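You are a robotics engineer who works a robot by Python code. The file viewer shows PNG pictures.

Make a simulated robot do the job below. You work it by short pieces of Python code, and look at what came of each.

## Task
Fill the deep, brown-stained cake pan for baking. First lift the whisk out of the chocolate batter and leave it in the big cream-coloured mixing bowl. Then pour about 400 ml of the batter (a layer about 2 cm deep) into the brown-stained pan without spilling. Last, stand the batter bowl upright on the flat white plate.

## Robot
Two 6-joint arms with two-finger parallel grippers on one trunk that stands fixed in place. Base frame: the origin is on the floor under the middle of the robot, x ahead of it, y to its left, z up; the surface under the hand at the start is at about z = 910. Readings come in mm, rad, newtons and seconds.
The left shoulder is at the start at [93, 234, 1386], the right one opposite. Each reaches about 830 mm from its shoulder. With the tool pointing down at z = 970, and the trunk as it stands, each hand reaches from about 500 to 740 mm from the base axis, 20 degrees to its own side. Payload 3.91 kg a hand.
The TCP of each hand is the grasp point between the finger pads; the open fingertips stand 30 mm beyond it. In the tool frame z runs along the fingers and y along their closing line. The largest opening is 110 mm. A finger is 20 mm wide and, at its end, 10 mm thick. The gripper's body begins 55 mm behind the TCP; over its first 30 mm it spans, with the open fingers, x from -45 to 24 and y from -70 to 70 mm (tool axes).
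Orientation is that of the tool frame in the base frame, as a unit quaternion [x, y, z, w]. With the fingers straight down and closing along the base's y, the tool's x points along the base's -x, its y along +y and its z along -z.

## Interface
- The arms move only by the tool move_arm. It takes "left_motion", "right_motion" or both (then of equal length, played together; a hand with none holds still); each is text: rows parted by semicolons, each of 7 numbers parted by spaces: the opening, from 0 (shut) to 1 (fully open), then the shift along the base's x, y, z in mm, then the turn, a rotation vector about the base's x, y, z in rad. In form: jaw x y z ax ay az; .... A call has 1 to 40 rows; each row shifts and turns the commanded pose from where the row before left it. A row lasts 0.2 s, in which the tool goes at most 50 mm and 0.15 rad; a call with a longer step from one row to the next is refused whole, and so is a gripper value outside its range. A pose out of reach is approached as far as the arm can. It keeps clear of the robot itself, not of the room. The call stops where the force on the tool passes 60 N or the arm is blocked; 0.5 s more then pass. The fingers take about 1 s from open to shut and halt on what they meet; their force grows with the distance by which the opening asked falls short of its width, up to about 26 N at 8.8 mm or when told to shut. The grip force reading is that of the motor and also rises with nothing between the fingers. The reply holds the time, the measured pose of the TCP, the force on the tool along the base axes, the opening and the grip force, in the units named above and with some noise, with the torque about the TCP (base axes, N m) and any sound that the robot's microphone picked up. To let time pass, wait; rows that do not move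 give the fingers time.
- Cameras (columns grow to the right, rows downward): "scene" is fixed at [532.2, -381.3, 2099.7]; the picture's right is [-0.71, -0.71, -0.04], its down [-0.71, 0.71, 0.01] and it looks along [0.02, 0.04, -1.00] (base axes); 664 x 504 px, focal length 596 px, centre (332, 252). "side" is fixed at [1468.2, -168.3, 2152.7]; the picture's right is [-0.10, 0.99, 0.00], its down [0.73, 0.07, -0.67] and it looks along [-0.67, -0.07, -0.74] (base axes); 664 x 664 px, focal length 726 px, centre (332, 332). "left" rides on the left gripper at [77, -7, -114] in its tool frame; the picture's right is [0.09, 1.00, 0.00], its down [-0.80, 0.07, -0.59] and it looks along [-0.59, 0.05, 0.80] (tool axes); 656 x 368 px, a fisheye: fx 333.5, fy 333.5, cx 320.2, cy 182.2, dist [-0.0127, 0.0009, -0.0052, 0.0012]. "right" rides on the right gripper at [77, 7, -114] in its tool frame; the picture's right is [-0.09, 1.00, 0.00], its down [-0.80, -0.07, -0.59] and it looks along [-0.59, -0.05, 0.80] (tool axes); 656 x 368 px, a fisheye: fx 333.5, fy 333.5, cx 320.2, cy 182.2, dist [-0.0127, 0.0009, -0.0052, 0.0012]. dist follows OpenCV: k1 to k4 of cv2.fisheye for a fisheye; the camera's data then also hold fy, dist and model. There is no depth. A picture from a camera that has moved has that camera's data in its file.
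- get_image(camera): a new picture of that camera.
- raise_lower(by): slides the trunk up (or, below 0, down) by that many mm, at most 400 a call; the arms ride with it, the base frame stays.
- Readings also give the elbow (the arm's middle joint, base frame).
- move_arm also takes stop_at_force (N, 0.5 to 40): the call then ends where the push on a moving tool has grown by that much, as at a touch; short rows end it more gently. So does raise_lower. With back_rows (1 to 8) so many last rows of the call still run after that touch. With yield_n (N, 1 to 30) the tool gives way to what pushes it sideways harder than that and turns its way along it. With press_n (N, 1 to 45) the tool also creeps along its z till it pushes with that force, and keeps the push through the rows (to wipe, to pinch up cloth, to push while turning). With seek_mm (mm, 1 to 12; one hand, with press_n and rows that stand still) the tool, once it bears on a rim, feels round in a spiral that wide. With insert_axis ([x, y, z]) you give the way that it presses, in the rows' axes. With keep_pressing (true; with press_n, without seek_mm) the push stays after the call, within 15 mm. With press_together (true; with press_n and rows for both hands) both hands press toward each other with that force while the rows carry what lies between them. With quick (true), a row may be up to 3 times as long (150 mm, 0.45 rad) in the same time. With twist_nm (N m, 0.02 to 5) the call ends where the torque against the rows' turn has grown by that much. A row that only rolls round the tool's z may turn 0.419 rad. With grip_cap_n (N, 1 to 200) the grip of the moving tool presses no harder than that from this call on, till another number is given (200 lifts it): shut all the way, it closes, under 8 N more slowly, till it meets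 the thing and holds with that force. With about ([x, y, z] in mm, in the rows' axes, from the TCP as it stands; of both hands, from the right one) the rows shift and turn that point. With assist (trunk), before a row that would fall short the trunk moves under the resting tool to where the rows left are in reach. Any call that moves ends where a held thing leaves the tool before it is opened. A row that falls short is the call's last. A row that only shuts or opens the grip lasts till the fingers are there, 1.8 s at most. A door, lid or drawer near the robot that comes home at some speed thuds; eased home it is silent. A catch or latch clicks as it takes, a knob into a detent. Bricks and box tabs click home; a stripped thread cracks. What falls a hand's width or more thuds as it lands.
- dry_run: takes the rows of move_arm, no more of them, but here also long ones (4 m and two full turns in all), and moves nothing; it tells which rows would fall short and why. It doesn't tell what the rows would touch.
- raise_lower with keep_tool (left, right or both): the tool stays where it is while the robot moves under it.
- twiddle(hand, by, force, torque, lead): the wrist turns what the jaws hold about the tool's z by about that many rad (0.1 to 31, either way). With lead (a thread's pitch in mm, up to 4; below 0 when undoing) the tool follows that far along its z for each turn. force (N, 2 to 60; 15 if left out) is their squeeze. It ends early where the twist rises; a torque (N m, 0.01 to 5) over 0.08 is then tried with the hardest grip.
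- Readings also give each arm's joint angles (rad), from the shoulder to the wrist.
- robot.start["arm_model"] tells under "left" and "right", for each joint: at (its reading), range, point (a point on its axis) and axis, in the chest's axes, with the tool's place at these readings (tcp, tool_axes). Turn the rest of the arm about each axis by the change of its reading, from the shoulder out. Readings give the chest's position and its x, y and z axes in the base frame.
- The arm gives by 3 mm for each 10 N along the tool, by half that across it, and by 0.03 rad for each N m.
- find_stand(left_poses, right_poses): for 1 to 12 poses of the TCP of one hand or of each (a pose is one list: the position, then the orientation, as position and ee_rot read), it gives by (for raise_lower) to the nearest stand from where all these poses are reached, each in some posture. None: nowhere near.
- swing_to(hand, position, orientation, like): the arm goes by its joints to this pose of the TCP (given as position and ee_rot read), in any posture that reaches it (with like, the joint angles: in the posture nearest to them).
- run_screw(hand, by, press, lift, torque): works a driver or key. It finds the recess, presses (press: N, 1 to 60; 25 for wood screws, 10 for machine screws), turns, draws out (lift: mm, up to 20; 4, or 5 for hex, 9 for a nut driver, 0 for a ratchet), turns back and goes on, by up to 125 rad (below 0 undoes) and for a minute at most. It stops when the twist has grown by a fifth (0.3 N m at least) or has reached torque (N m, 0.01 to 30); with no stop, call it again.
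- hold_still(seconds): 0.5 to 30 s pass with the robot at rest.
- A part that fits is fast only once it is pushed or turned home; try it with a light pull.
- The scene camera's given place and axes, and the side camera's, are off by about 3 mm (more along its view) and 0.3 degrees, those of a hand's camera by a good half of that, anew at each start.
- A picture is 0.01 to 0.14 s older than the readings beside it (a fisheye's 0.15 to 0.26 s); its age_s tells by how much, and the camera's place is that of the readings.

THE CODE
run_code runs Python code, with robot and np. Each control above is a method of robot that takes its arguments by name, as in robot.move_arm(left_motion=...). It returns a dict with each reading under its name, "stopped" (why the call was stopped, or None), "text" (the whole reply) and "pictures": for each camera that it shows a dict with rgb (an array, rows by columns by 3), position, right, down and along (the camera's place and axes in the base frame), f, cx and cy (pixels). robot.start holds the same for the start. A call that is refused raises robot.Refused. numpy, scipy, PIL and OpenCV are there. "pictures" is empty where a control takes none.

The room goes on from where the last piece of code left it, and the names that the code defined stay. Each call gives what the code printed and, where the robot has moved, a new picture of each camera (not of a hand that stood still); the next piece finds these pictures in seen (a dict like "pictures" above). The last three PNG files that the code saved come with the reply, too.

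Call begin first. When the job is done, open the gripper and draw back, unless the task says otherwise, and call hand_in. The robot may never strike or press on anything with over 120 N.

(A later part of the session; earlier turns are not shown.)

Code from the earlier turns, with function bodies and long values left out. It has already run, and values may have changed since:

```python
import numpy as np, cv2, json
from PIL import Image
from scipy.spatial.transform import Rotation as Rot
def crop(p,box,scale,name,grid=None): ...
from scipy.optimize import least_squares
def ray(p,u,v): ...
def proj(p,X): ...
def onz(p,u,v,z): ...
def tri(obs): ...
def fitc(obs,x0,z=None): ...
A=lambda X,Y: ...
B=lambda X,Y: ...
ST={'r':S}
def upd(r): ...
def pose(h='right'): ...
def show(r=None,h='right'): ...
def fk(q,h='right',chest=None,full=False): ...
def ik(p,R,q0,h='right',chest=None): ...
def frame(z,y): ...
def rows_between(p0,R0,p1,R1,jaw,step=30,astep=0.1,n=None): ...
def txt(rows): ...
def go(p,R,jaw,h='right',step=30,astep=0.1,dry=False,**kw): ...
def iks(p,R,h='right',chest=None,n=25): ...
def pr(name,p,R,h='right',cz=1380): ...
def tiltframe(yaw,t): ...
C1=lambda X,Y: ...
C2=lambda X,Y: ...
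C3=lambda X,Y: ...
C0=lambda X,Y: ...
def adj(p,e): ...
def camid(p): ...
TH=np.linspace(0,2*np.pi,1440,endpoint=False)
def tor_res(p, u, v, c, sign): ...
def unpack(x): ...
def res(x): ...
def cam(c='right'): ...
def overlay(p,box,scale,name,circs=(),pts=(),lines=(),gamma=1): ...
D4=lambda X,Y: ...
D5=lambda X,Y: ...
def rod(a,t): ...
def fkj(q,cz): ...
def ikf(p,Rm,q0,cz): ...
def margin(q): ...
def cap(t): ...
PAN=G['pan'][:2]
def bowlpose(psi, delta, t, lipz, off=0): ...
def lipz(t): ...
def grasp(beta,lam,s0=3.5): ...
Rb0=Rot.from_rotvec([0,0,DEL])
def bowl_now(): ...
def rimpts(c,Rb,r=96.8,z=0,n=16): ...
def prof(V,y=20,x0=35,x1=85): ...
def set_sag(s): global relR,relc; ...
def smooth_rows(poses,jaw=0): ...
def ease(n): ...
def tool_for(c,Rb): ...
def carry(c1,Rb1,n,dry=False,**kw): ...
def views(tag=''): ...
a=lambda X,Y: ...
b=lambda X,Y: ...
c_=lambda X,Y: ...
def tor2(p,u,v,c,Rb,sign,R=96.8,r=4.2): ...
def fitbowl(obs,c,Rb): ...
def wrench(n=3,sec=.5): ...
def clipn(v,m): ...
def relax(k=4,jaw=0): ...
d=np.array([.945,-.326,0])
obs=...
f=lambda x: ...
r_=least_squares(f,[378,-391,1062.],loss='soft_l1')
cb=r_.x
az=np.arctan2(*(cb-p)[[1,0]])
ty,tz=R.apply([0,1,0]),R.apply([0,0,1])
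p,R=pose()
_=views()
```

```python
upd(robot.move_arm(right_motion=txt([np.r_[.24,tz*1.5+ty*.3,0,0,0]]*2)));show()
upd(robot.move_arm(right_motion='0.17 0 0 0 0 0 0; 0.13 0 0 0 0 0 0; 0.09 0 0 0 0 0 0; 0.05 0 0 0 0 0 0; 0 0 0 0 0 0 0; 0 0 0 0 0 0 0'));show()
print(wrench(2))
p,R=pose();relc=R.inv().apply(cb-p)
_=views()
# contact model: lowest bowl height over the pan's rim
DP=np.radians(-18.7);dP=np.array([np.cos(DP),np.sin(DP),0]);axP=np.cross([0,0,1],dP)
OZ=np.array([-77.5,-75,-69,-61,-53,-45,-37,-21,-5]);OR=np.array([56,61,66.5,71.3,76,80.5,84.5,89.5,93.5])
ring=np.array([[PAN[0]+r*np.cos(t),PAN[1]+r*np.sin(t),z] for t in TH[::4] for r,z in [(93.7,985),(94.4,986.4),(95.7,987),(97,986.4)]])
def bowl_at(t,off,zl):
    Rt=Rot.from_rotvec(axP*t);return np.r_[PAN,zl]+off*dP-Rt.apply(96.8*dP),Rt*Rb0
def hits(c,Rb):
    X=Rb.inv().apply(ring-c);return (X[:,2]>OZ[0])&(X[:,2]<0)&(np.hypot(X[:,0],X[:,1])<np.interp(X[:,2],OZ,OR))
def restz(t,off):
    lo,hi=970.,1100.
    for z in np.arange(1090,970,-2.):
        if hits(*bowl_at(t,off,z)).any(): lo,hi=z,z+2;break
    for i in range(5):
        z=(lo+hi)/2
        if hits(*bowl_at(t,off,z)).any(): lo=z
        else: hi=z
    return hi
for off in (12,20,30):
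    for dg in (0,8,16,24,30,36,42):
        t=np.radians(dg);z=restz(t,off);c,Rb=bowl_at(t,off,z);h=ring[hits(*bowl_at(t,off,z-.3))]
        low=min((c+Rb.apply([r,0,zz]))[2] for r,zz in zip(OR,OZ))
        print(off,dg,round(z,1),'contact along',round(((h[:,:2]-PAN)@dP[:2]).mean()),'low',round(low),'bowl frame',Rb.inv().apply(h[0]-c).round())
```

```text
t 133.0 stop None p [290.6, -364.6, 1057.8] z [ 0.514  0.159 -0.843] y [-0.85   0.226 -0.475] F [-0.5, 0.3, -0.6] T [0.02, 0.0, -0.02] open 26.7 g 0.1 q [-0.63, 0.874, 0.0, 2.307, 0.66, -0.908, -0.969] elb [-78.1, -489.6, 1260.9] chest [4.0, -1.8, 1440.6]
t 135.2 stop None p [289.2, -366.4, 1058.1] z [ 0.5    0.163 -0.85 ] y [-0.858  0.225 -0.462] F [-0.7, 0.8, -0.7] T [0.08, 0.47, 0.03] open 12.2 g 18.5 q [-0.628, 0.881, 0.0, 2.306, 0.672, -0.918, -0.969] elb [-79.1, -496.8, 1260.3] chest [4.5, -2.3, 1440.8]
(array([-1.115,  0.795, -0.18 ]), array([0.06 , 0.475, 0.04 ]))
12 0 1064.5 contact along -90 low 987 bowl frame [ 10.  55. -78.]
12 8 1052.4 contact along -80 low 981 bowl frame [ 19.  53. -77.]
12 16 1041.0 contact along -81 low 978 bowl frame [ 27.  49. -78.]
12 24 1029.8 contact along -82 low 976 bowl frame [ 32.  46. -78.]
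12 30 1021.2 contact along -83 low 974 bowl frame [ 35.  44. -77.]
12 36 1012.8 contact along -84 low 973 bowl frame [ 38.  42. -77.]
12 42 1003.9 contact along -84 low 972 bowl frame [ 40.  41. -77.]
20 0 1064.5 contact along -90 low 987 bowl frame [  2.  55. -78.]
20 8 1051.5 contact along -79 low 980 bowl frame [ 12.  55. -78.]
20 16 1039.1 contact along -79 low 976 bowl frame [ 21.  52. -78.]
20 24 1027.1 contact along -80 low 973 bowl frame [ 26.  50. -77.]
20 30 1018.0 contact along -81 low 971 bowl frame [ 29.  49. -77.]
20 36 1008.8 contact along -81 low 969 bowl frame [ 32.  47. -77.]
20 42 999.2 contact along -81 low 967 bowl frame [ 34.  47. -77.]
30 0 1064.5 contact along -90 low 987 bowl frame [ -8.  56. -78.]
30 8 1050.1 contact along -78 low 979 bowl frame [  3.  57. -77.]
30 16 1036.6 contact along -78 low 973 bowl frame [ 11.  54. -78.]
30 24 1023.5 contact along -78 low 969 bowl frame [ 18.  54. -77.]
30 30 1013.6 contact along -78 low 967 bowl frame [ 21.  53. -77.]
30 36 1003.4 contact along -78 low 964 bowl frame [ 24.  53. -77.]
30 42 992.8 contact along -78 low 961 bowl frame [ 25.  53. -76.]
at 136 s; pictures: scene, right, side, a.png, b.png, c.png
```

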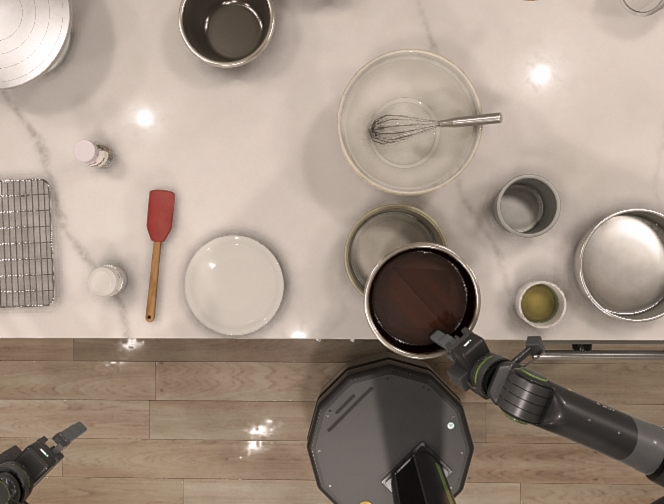

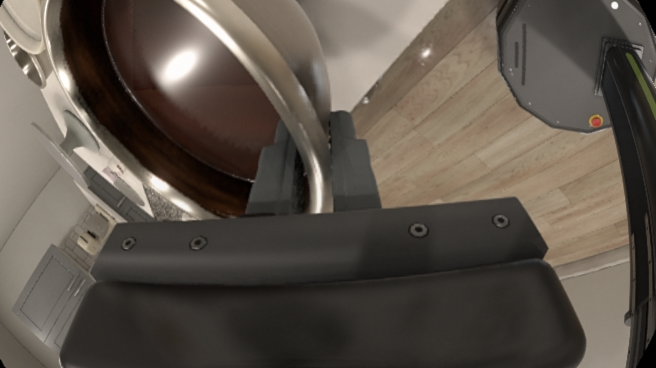

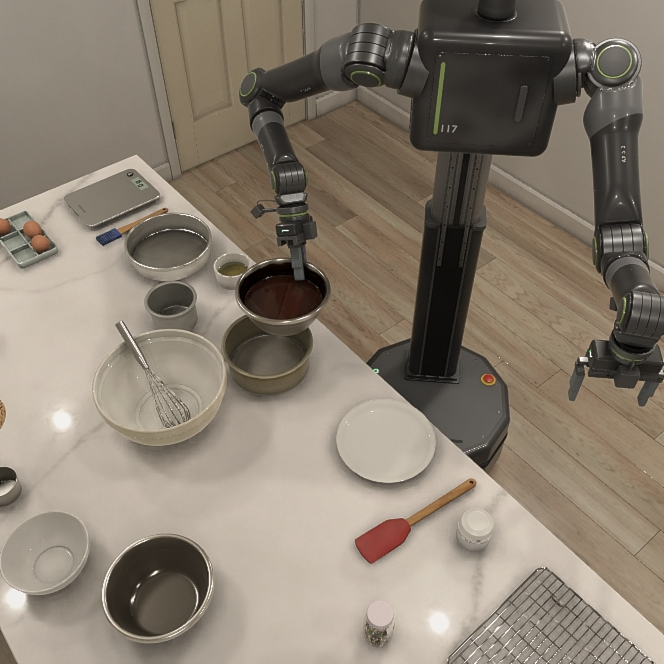

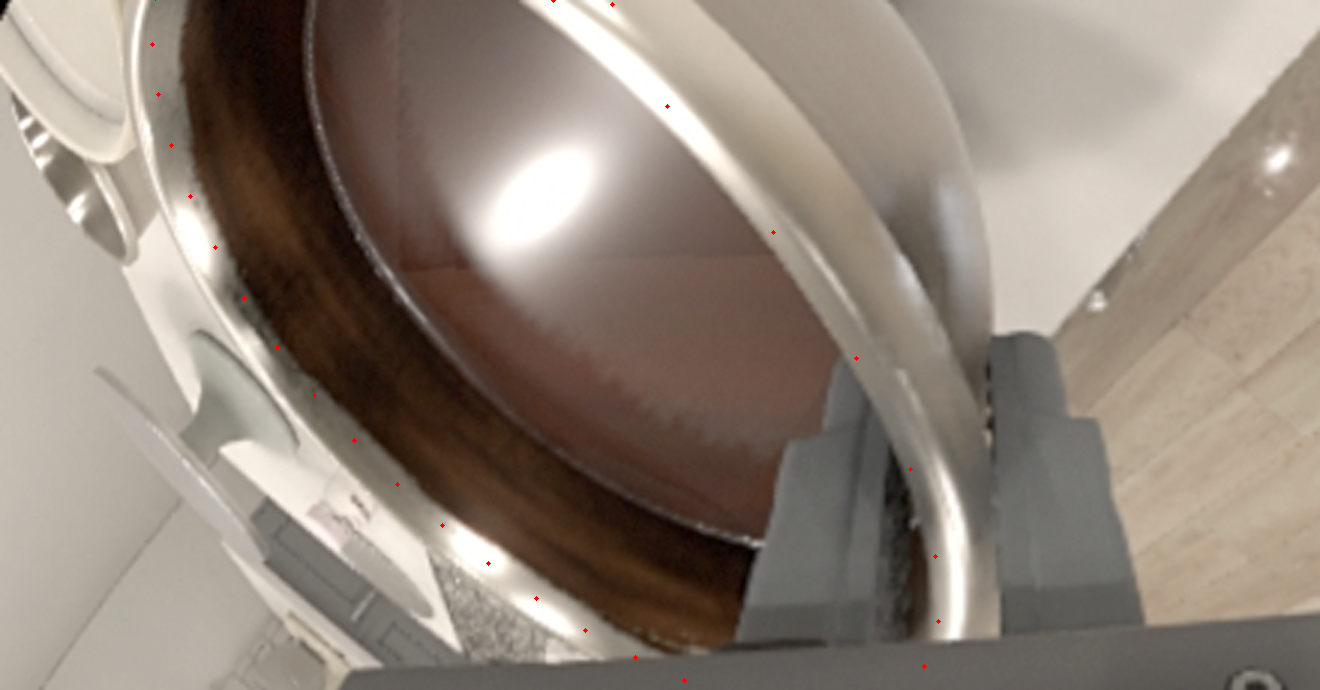

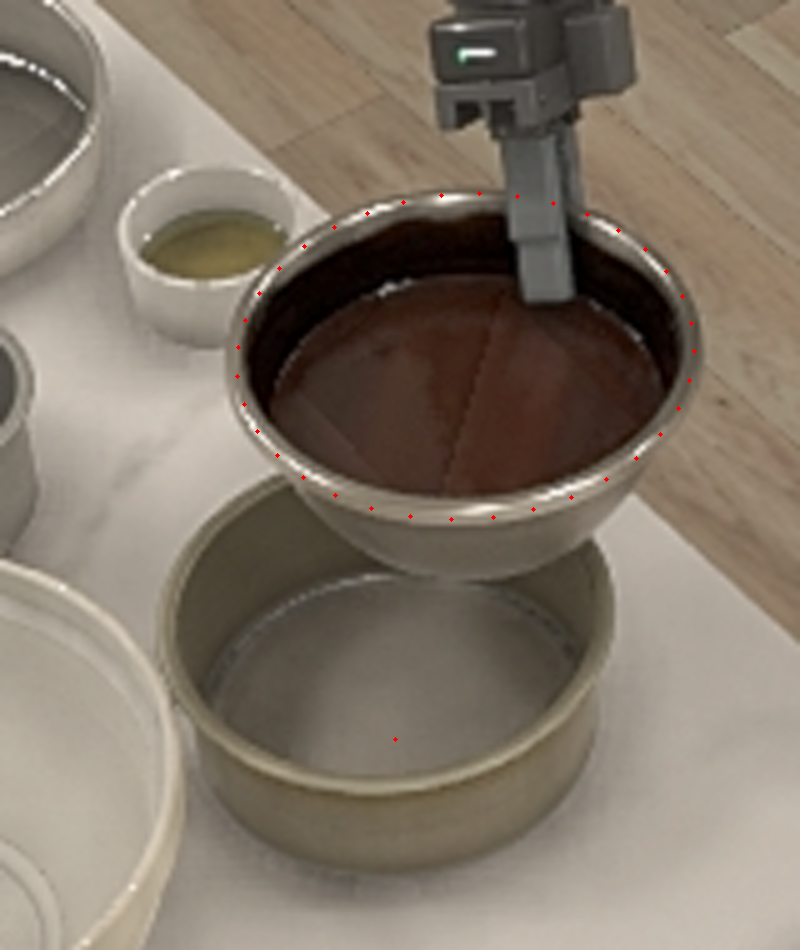

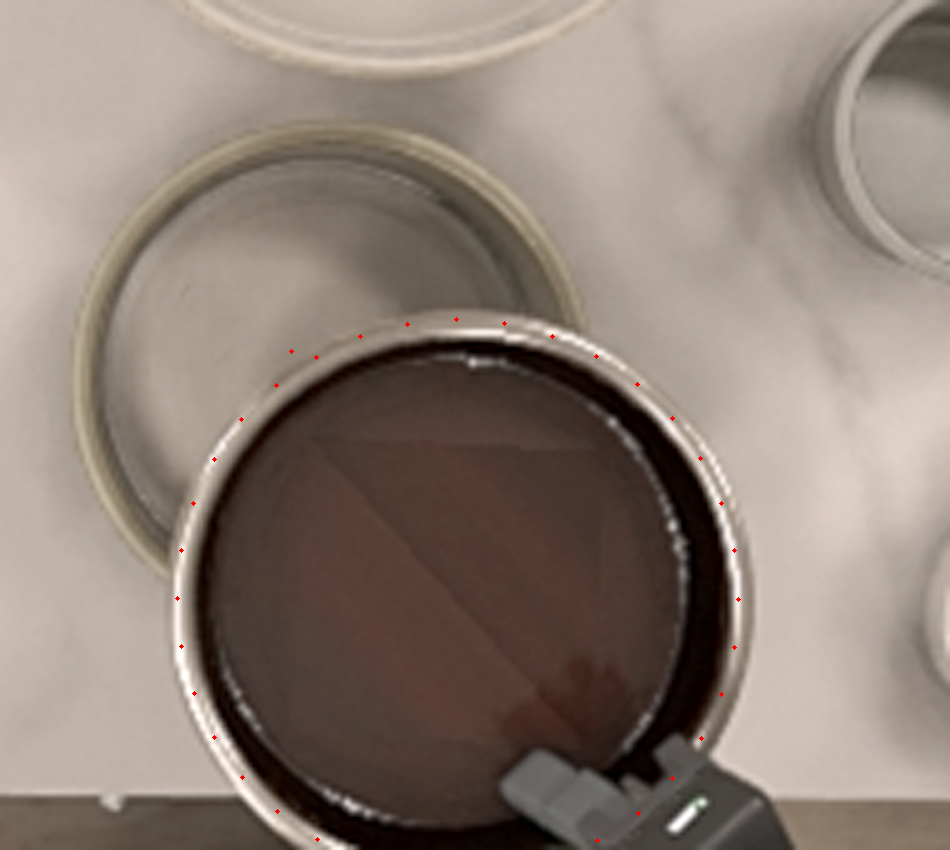

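```python
print(ST['r']['right_gripper_force'],ST['r']['right_opening'])
r=upd(robot.move_arm(right_motion='0 0 0 0 0 0 0; 0 0 0 0 0 0 0; 0 0 0 0 0 0 0'));show();print(r['text'])
print(wrench(3),ST['r']['right_gripper_force'],ST['r']['right_opening'])
```

```text
18.5 12.2
t 136.9 stop None p [289.3, -366.4, 1058.1] z [ 0.5    0.163 -0.85 ] y [-0.858  0.225 -0.462] F [-0.6, -0.4, -0.1] T [0.03, 0.51, 0.03] open 12.2 g 18.3 q [-0.627, 0.88, 0.0, 2.306, 0.672, -0.92, -0.969] elb [-79.1, -496.8, 1260.3] chest [4.5, -2.3, 1440.8]
clock: 136.9
left_position: [641.5, 234.0, 1140.3]
left_ee_rot: [0.0, 1.0, 0.0, -0.001]
left_contact_force: [-0.4, -0.2, -0.1]
left_mean force: [0.08, 0.22, 0.13]
left_wrist_torque: [-0.02, -0.01, 0.0]
left_opening: 110.1
left_gripper_force: 0.0
left_joint angles: [0.843, 0.194, 0.0, 1.173, 0.232, -1.995, 0.14]
left_elbow: [368.3, 268.4, 1229.4]
right_position: [289.3, -366.4, 1058.1]
right_ee_rot: [-0.614, 0.74, -0.101, 0.254]
right_contact_force: [-0.6, -0.4, -0.1]
right_mean force: [-1.04, 0.91, 0.07]
right_wrist_torque: [0.03, 0.51, 0.03]
right_opening: 12.2
right_gripper_force: 18.3
right_joint angles: [-0.627, 0.88, 0.0, 2.306, 0.672, -0.92, -0.969]
right_elbow: [-79.1, -496.8, 1260.3]
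right joints allow a turn about the tool's z of: [3.84, -1.92]
trunk travel left (down, up): [-936.0, 4.0]
chest position: [4.5, -2.3, 1440.8]
chest axes: [[1.0, 0.0, -0.0031], [0.0, 1.0, 0.0012], [0.0031, -0.0012, 1.0]]
(array([-0.82 ,  0.443,  0.103]), array([0.06 , 0.48 , 0.013])) 17.9 12.2
at 138 s; pictures: scene, side
```

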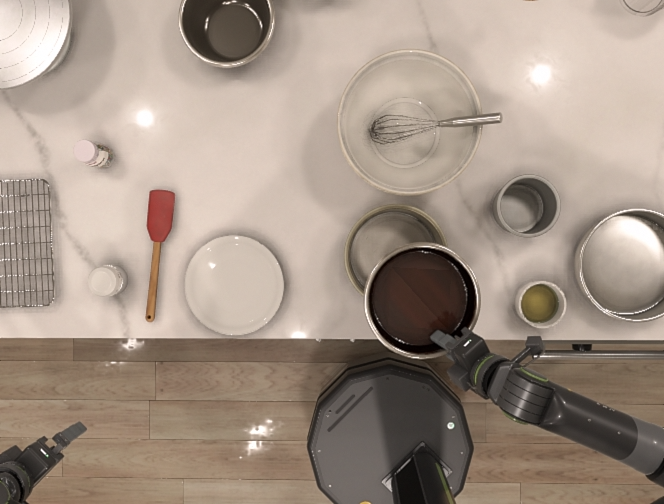

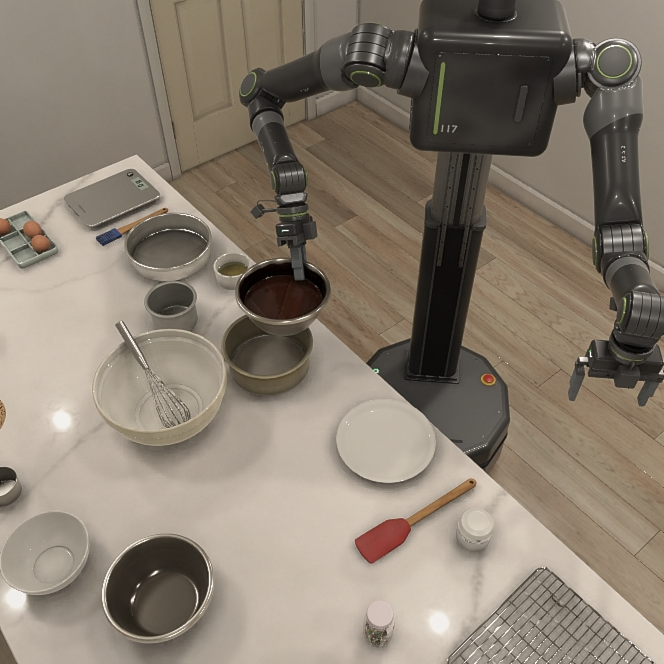

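```python
upd(robot.move_arm(right_motion=txt([np.r_[0,0,0,.15,axP*.007]]*4)));show();print(wrench(2),ST['r']['right_gripper_force'])
upd(robot.move_arm(right_motion='0 0 0 0 0 0 0; 0 0 0 0 0 0 0; 0 0 0 0 0 0 0',grip_cap_n=30));show();print(wrench(2),ST['r']['right_gripper_force'])
```

```text
t 139.5 stop None p [289.3, -366.9, 1059.0] z [ 0.486  0.169 -0.857] y [-0.866  0.223 -0.447] F [2.5, 0.2, 0.7] T [0.08, 0.24, 0.06] open 12.2 g 18.0 q [-0.621, 0.895, 0.0, 2.306, 0.691, -0.932, -0.962] elb [-76.6, -497.0, 1264.2] chest [4.5, -1.9, 1440.7]
(array([1.7 , 0.18, 0.04]), array([0.015, 0.18 , 0.05 ])) 18.3
t 141.1 stop None p [289.1, -367.0, 1058.9] z [ 0.488  0.17  -0.856] y [-0.865  0.225 -0.448] F [1.7, 0.3, 0.4] T [0.04, 0.18, 0.08] open 12.2 g 18.6 q [-0.623, 0.895, 0.0, 2.306, 0.691, -0.929, -0.963] elb [-78.5, -498.1, 1264.6] chest [4.5, -1.8, 1440.7]
(array([1.505, 0.05 , 0.03 ]), array([0.05, 0.15, 0.08])) 19.0
at 142 s; pictures: scene, side
```

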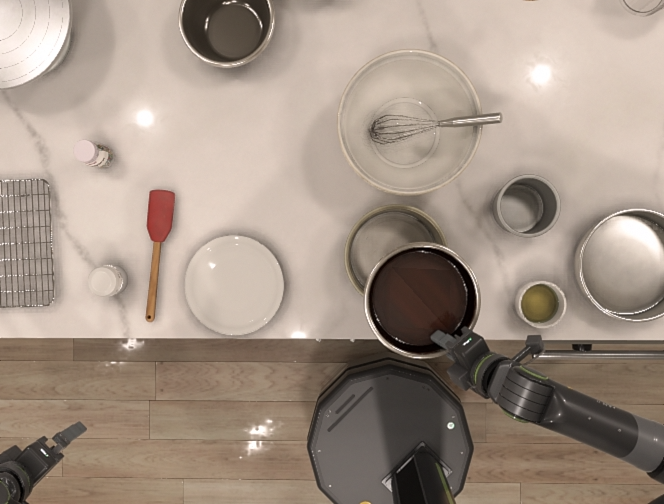

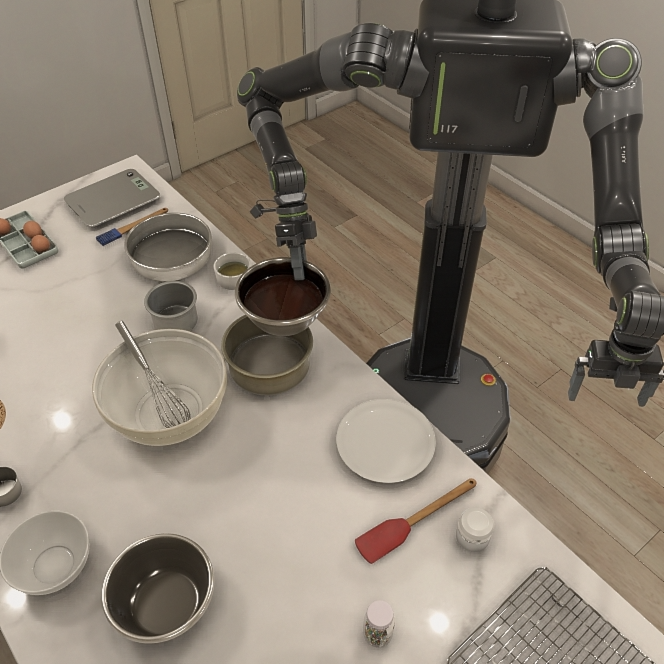

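```python
upd(robot.move_arm(right_motion=txt([np.r_[0,dP*.3,axP*.006]]*2),grip_cap_n=200));print(wrench(1),ST['r']['right_gripper_force'])
upd(robot.move_arm(right_motion='0.15 0 0 0 0 0 0; 0.15 0 0 0 0 0 0'));show();print(wrench(1))
upd(robot.move_arm(right_motion='0 0 0 0 0 0 0; 0 0 0 0 0 0 0; 0 0 0 0 0 0 0'));show();print(wrench(2),ST['r']['right_gripper_force'])
p,R=pose();relc=R.inv().apply(cb-p);relR=R.inv()*Rb0
_=views()
```

```text
(array([ 0.8 , -0.28,  0.77]), array([-0.05,  0.03, -0.03])) 17.7
t 144.2 stop None p [289.7, -366.4, 1059.3] z [ 0.479  0.174 -0.86 ] y [-0.869  0.228 -0.438] F [0.8, -0.6, 1.3] T [0.03, 0.03, 0.01] open 16.2 g 0.0 q [-0.613, 0.901, 0.0, 2.304, 0.709, -0.942, -0.962] elb [-75.1, -500.0, 1263.6] chest [3.8, -0.8, 1439.2]
(array([ 0.06, -0.23,  0.05]), array([-0.02,  0.  ,  0.  ]))
t 145.9 stop None p [290.7, -365.7, 1059.0] z [ 0.48   0.171 -0.86 ] y [-0.869  0.224 -0.441] F [0.4, -0.5, 0.3] T [0.07, 0.06, 0.0] open 12.4 g 26.0 q [-0.611, 0.897, 0.0, 2.306, 0.702, -0.944, -0.962] elb [-75.2, -496.9, 1260.9] chest [4.0, -1.0, 1439.2]
(array([ 0.37 , -0.19 ,  0.345]), array([0.045, 0.155, 0.005])) 25.2
at 147 s; pictures: scene, side, a.png, b.png, c.png
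```

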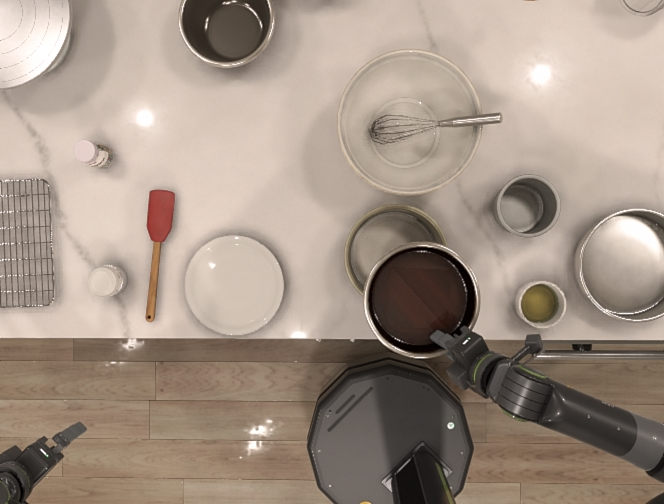

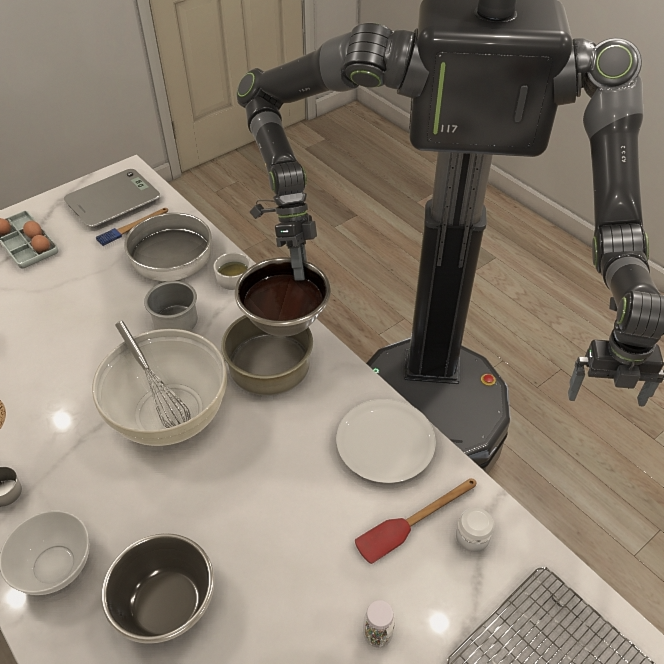

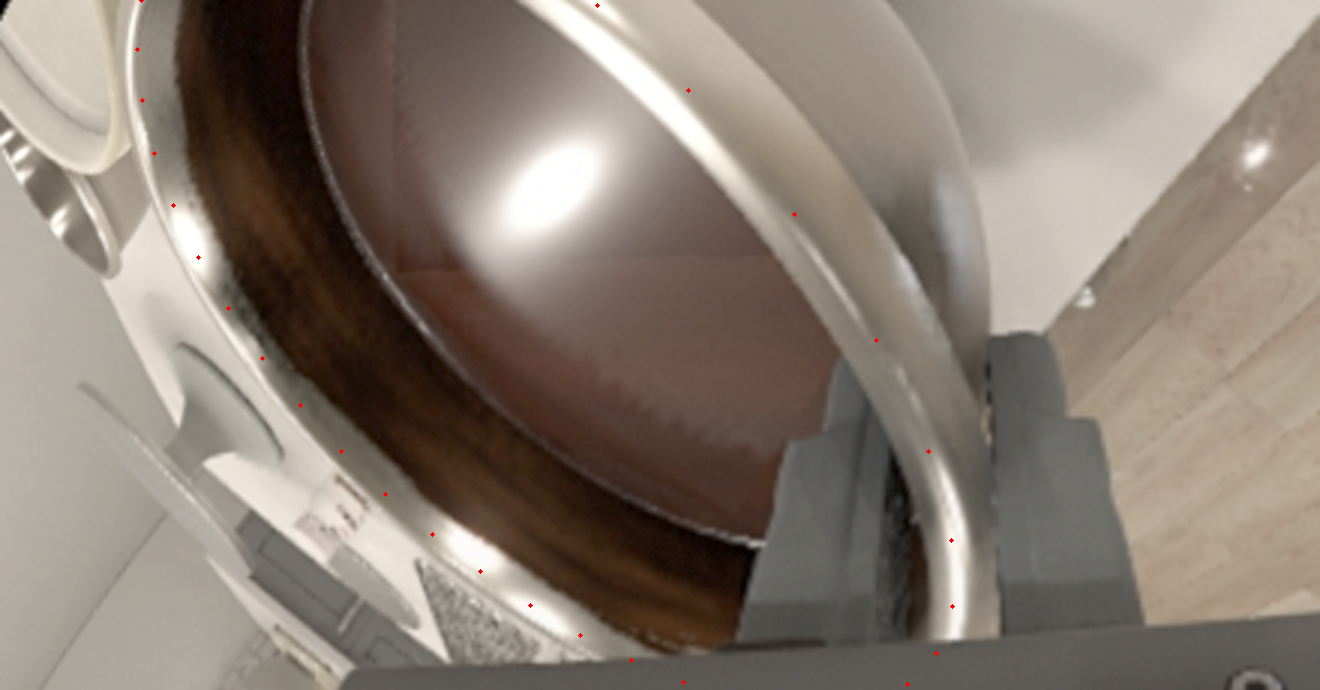

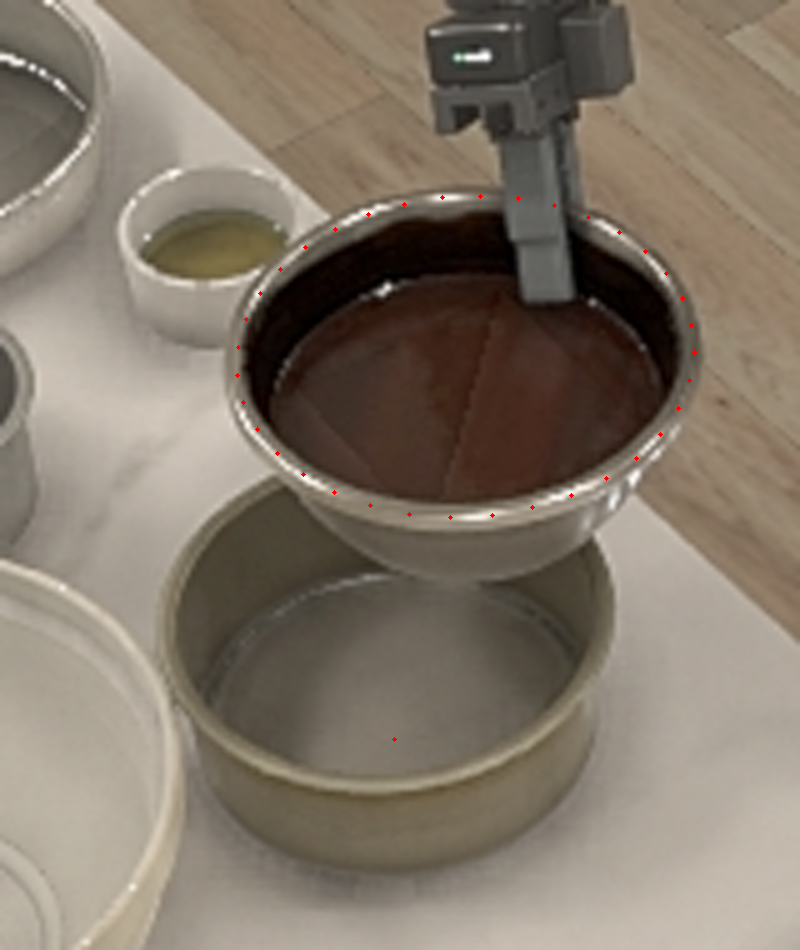

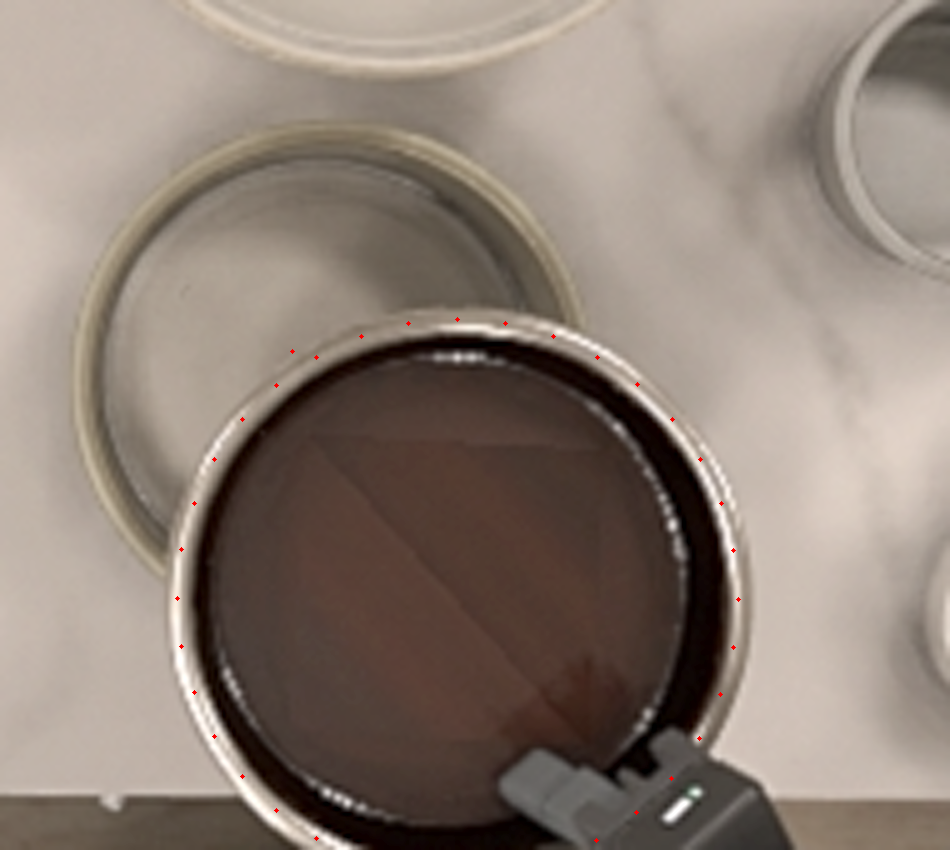

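```python
TT=np.radians(np.arange(0,50,2.))
OFF=np.interp(TT,np.radians([0,12,50]),[12.5,20,20])
ZZ=np.array([restz(t,o) for t,o in zip(TT,OFF)])
PS={'t':0.,'dz':0.}
def nominal(dg,dz):
    t=np.radians(dg);return tool_for(*bowl_at(t,np.interp(t,TT,OFF),np.interp(t,TT,ZZ)+dz))
def tilt_to(dg,dz=None,rate=1.0,hold=0):
    dz=PS['dz'] if dz is None else dz
    n=max(2,int(np.ceil(abs(dg-PS['t'])/rate)))
    ps=[nominal(PS['t']+s*(dg-PS['t']),PS['dz']+s*(dz-PS['dz'])) for s in np.linspace(0,1,n+1)]
    r=upd(robot.move_arm(right_motion=txt(smooth_rows(ps)+[np.zeros(7)]*hold)))
    PS['t'],PS['dz']=dg,dz
    if r['stopped']: print('STOP',r['stopped'])
    return r
def state(sec=.6):
    F,T=wrench(1,sec);c,Rb=bowl_now();up=Rb.apply([0,0,1]);lip=c+Rb.apply(Rb0.inv().apply(96.8*dP))
    print('t %.1f cmd %.1f dz %.1f tilt %.1f side %.1f'%(ST['r']['clock'],PS['t'],PS['dz'],np.degrees(np.arctan2(up@dP,up[2])),np.degrees(up@axP)),'lip',lip.round(1),'F',F,'Fd %.1f Tp %.2f'%(F@dP,T@axP),'T',T,ST['r']['right_opening'],ST['r']['right_gripper_force'])
    return F,T
for dg in (3,6,10,14,18):
    tilt_to(dg,rate=.7);F,T=state()
    if F[2]>-1.5: tilt_to(dg,PS['dz']+1);F,T=state()
    elif F[2]<-5.5: tilt_to(dg,PS['dz']-1.2);F,T=state()
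    if np.linalg.norm(F[:2])>6 or F[2]<-8.5: break
_=views()
```

```text
t 148.9 cmd 3.0 dz 0.0 tilt 2.9 side -0.1 lip [ 473.  -423.2 1057.8] F [ 1.55 -0.12 -2.44] Fd 1.5 Tp -0.01 T [-0.12  0.03  0.11] 12.3 26.1
t 150.7 cmd 6.0 dz 0.0 tilt 5.9 side -0.1 lip [ 475.2 -424.4 1051.9] F [ 0.93  0.24 -2.75] Fd 0.8 Tp 0.09 T [-0.11  0.13  0.02] 12.3 26.4
t 152.9 cmd 10.0 dz 0.0 tilt 10.1 side -0.1 lip [ 476.7 -425.5 1046.4] F [ 1.08 -1.   -3.05] Fd 1.3 Tp -0.01 T [-0.07  0.01  0.04] 12.3 26.1
t 154.9 cmd 14.0 dz 0.0 tilt 13.9 side -0.2 lip [ 477.9 -425.4 1039.5] F [ 2.5   0.14 -5.3 ] Fd 2.3 Tp 0.13 T [-0.02  0.14  0.09] 12.3 26.2
t 156.9 cmd 18.0 dz 0.0 tilt 18.1 side -0.2 lip [ 478.5 -424.7 1033. ] F [ 2.37 -1.12 -3.31] Fd 2.6 Tp 0.04 T [-0.11  0.08  0.02] 12.3 26.3
at 157 s; pictures: scene, right, side, a.png, b.png, c.png
```

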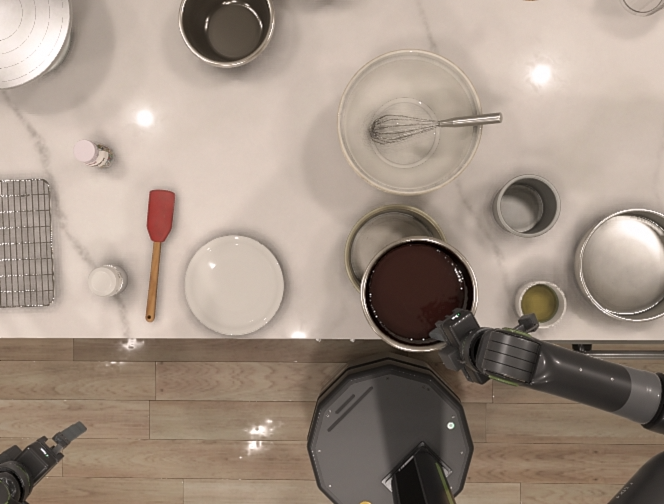

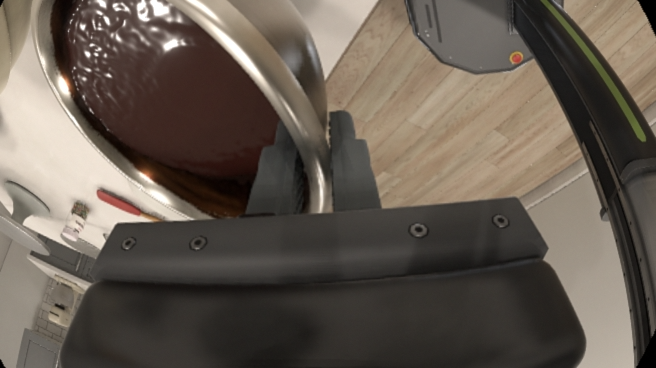

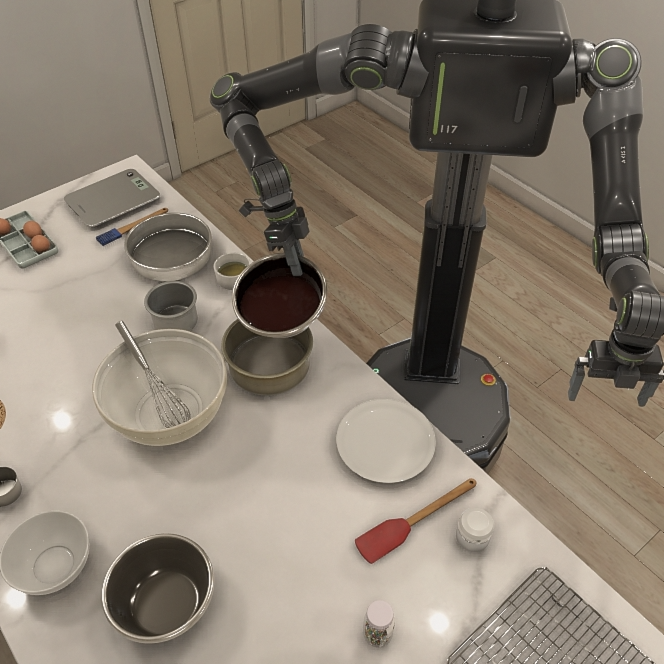

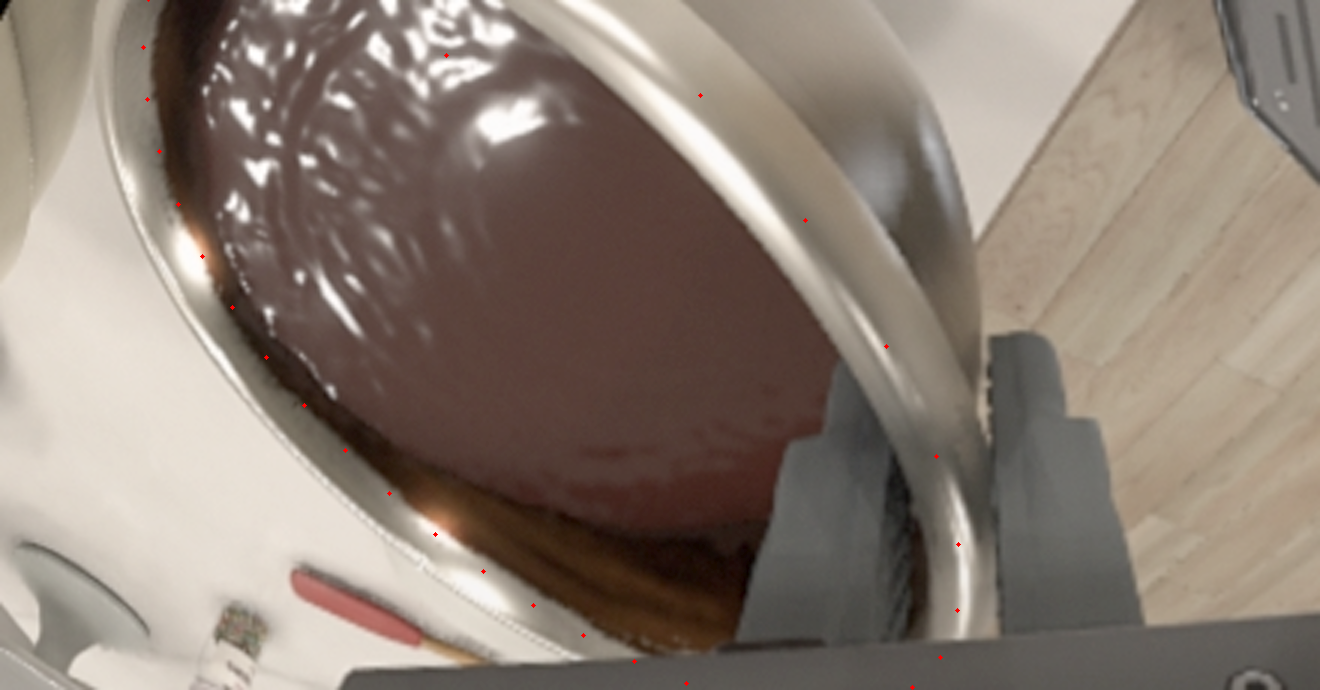

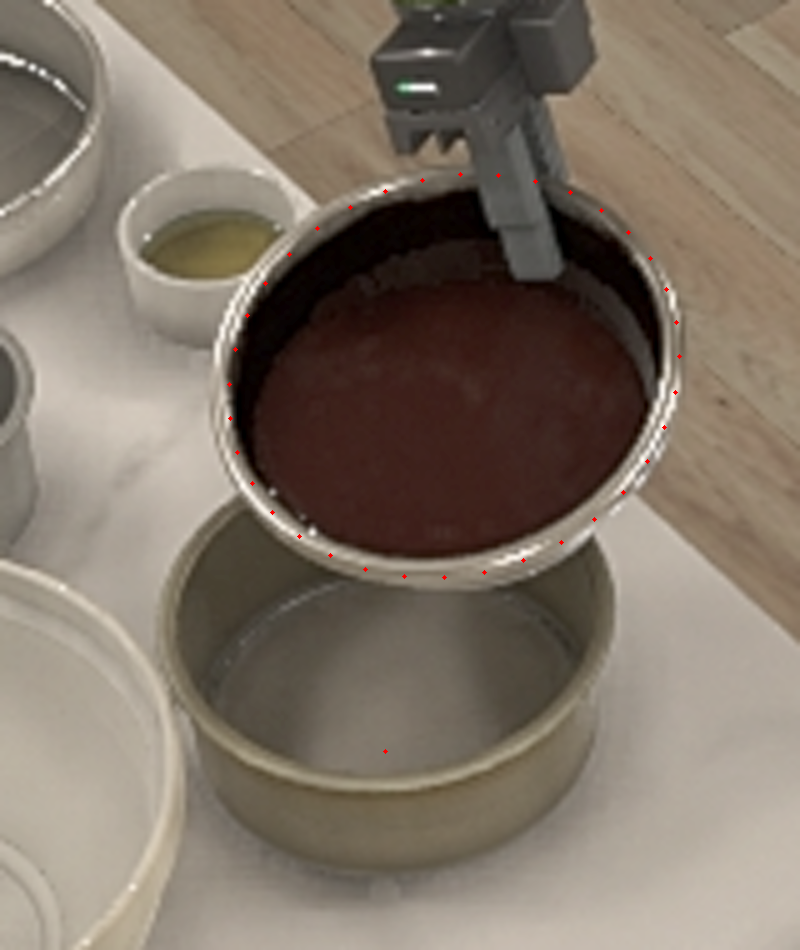

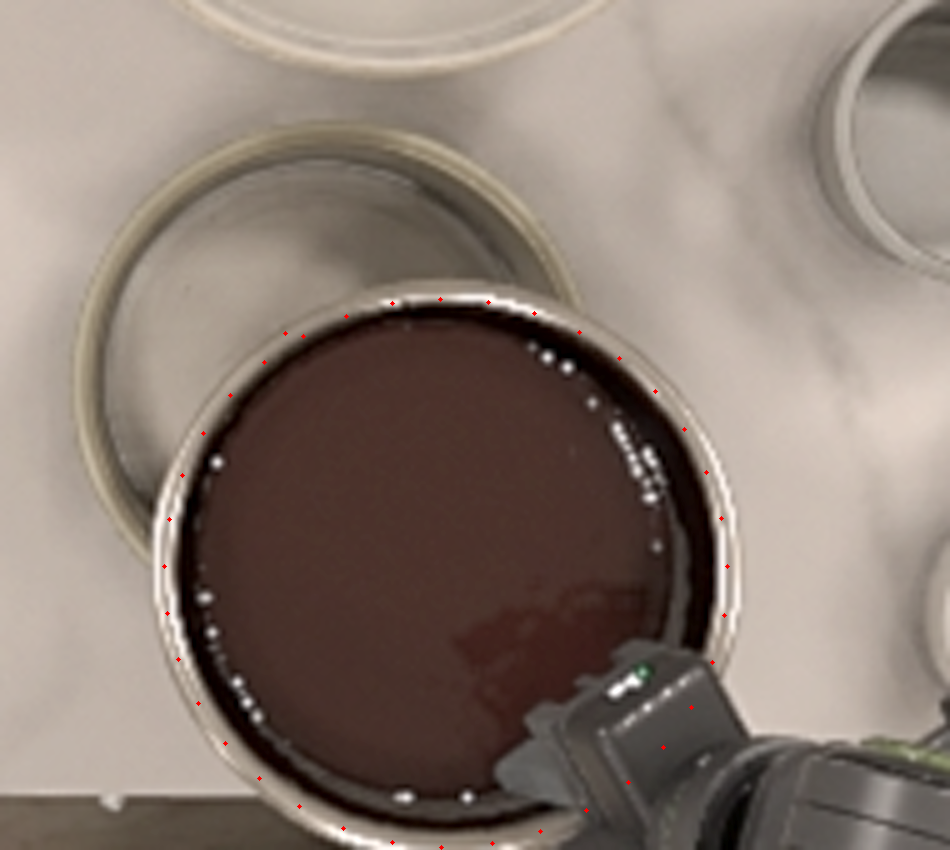

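```python
def strip(ims,name):
    Image.fromarray(np.concatenate(ims,1)).save(name)
def sidecrop(s=3):
    V=cam('side');return cv2.resize(np.ascontiguousarray(V['rgb'][245:400,215:335]),None,fx=s,fy=s,interpolation=cv2.INTER_CUBIC)
ims=[]
tilt_to(22,1.5,rate=.7);state();ims.append(sidecrop())
tilt_to(25,2,rate=.6);state(1);ims.append(sidecrop())
tilt_to(28,2,rate=.6);state(1);ims.append(sidecrop())
state(1.5);ims.append(sidecrop())
_=views();strip(ims,'b.png')
```

```text
t 162.3 cmd 22.0 dz 1.5 tilt 22.1 side -0.4 lip [ 478.6 -424.3 1027.2] F [ 2.01 -1.1  -4.07] Fd 2.3 Tp 0.07 T [-0.03  0.08 -0.04] 12.3 26.1
t 165.0 cmd 25.0 dz 2.0 tilt 25.1 side -0.2 lip [ 478.9 -425.4 1024.6] F [ 1.16 -1.23 -2.69] Fd 1.5 Tp 0.11 T [ 0.13  0.07 -0.07] 12.3 25.4
t 167.6 cmd 28.0 dz 2.0 tilt 27.9 side -0.3 lip [ 479.8 -424.6 1019.9] F [ 2.73 -1.06 -3.75] Fd 2.9 Tp -0.03 T [-0.02 -0.02 -0.04] 12.3 26.2
t 169.2 cmd 28.0 dz 2.0 tilt 28.1 side -0.2 lip [ 477.8 -424.1 1017.9] F [ 3.06 -0.96 -3.84] Fd 3.2 Tp 0.07 T [ 0.    0.07 -0.03] 12.3 25.9
at 170 s; pictures: scene, right, side, a.png, c.png, b.png
```

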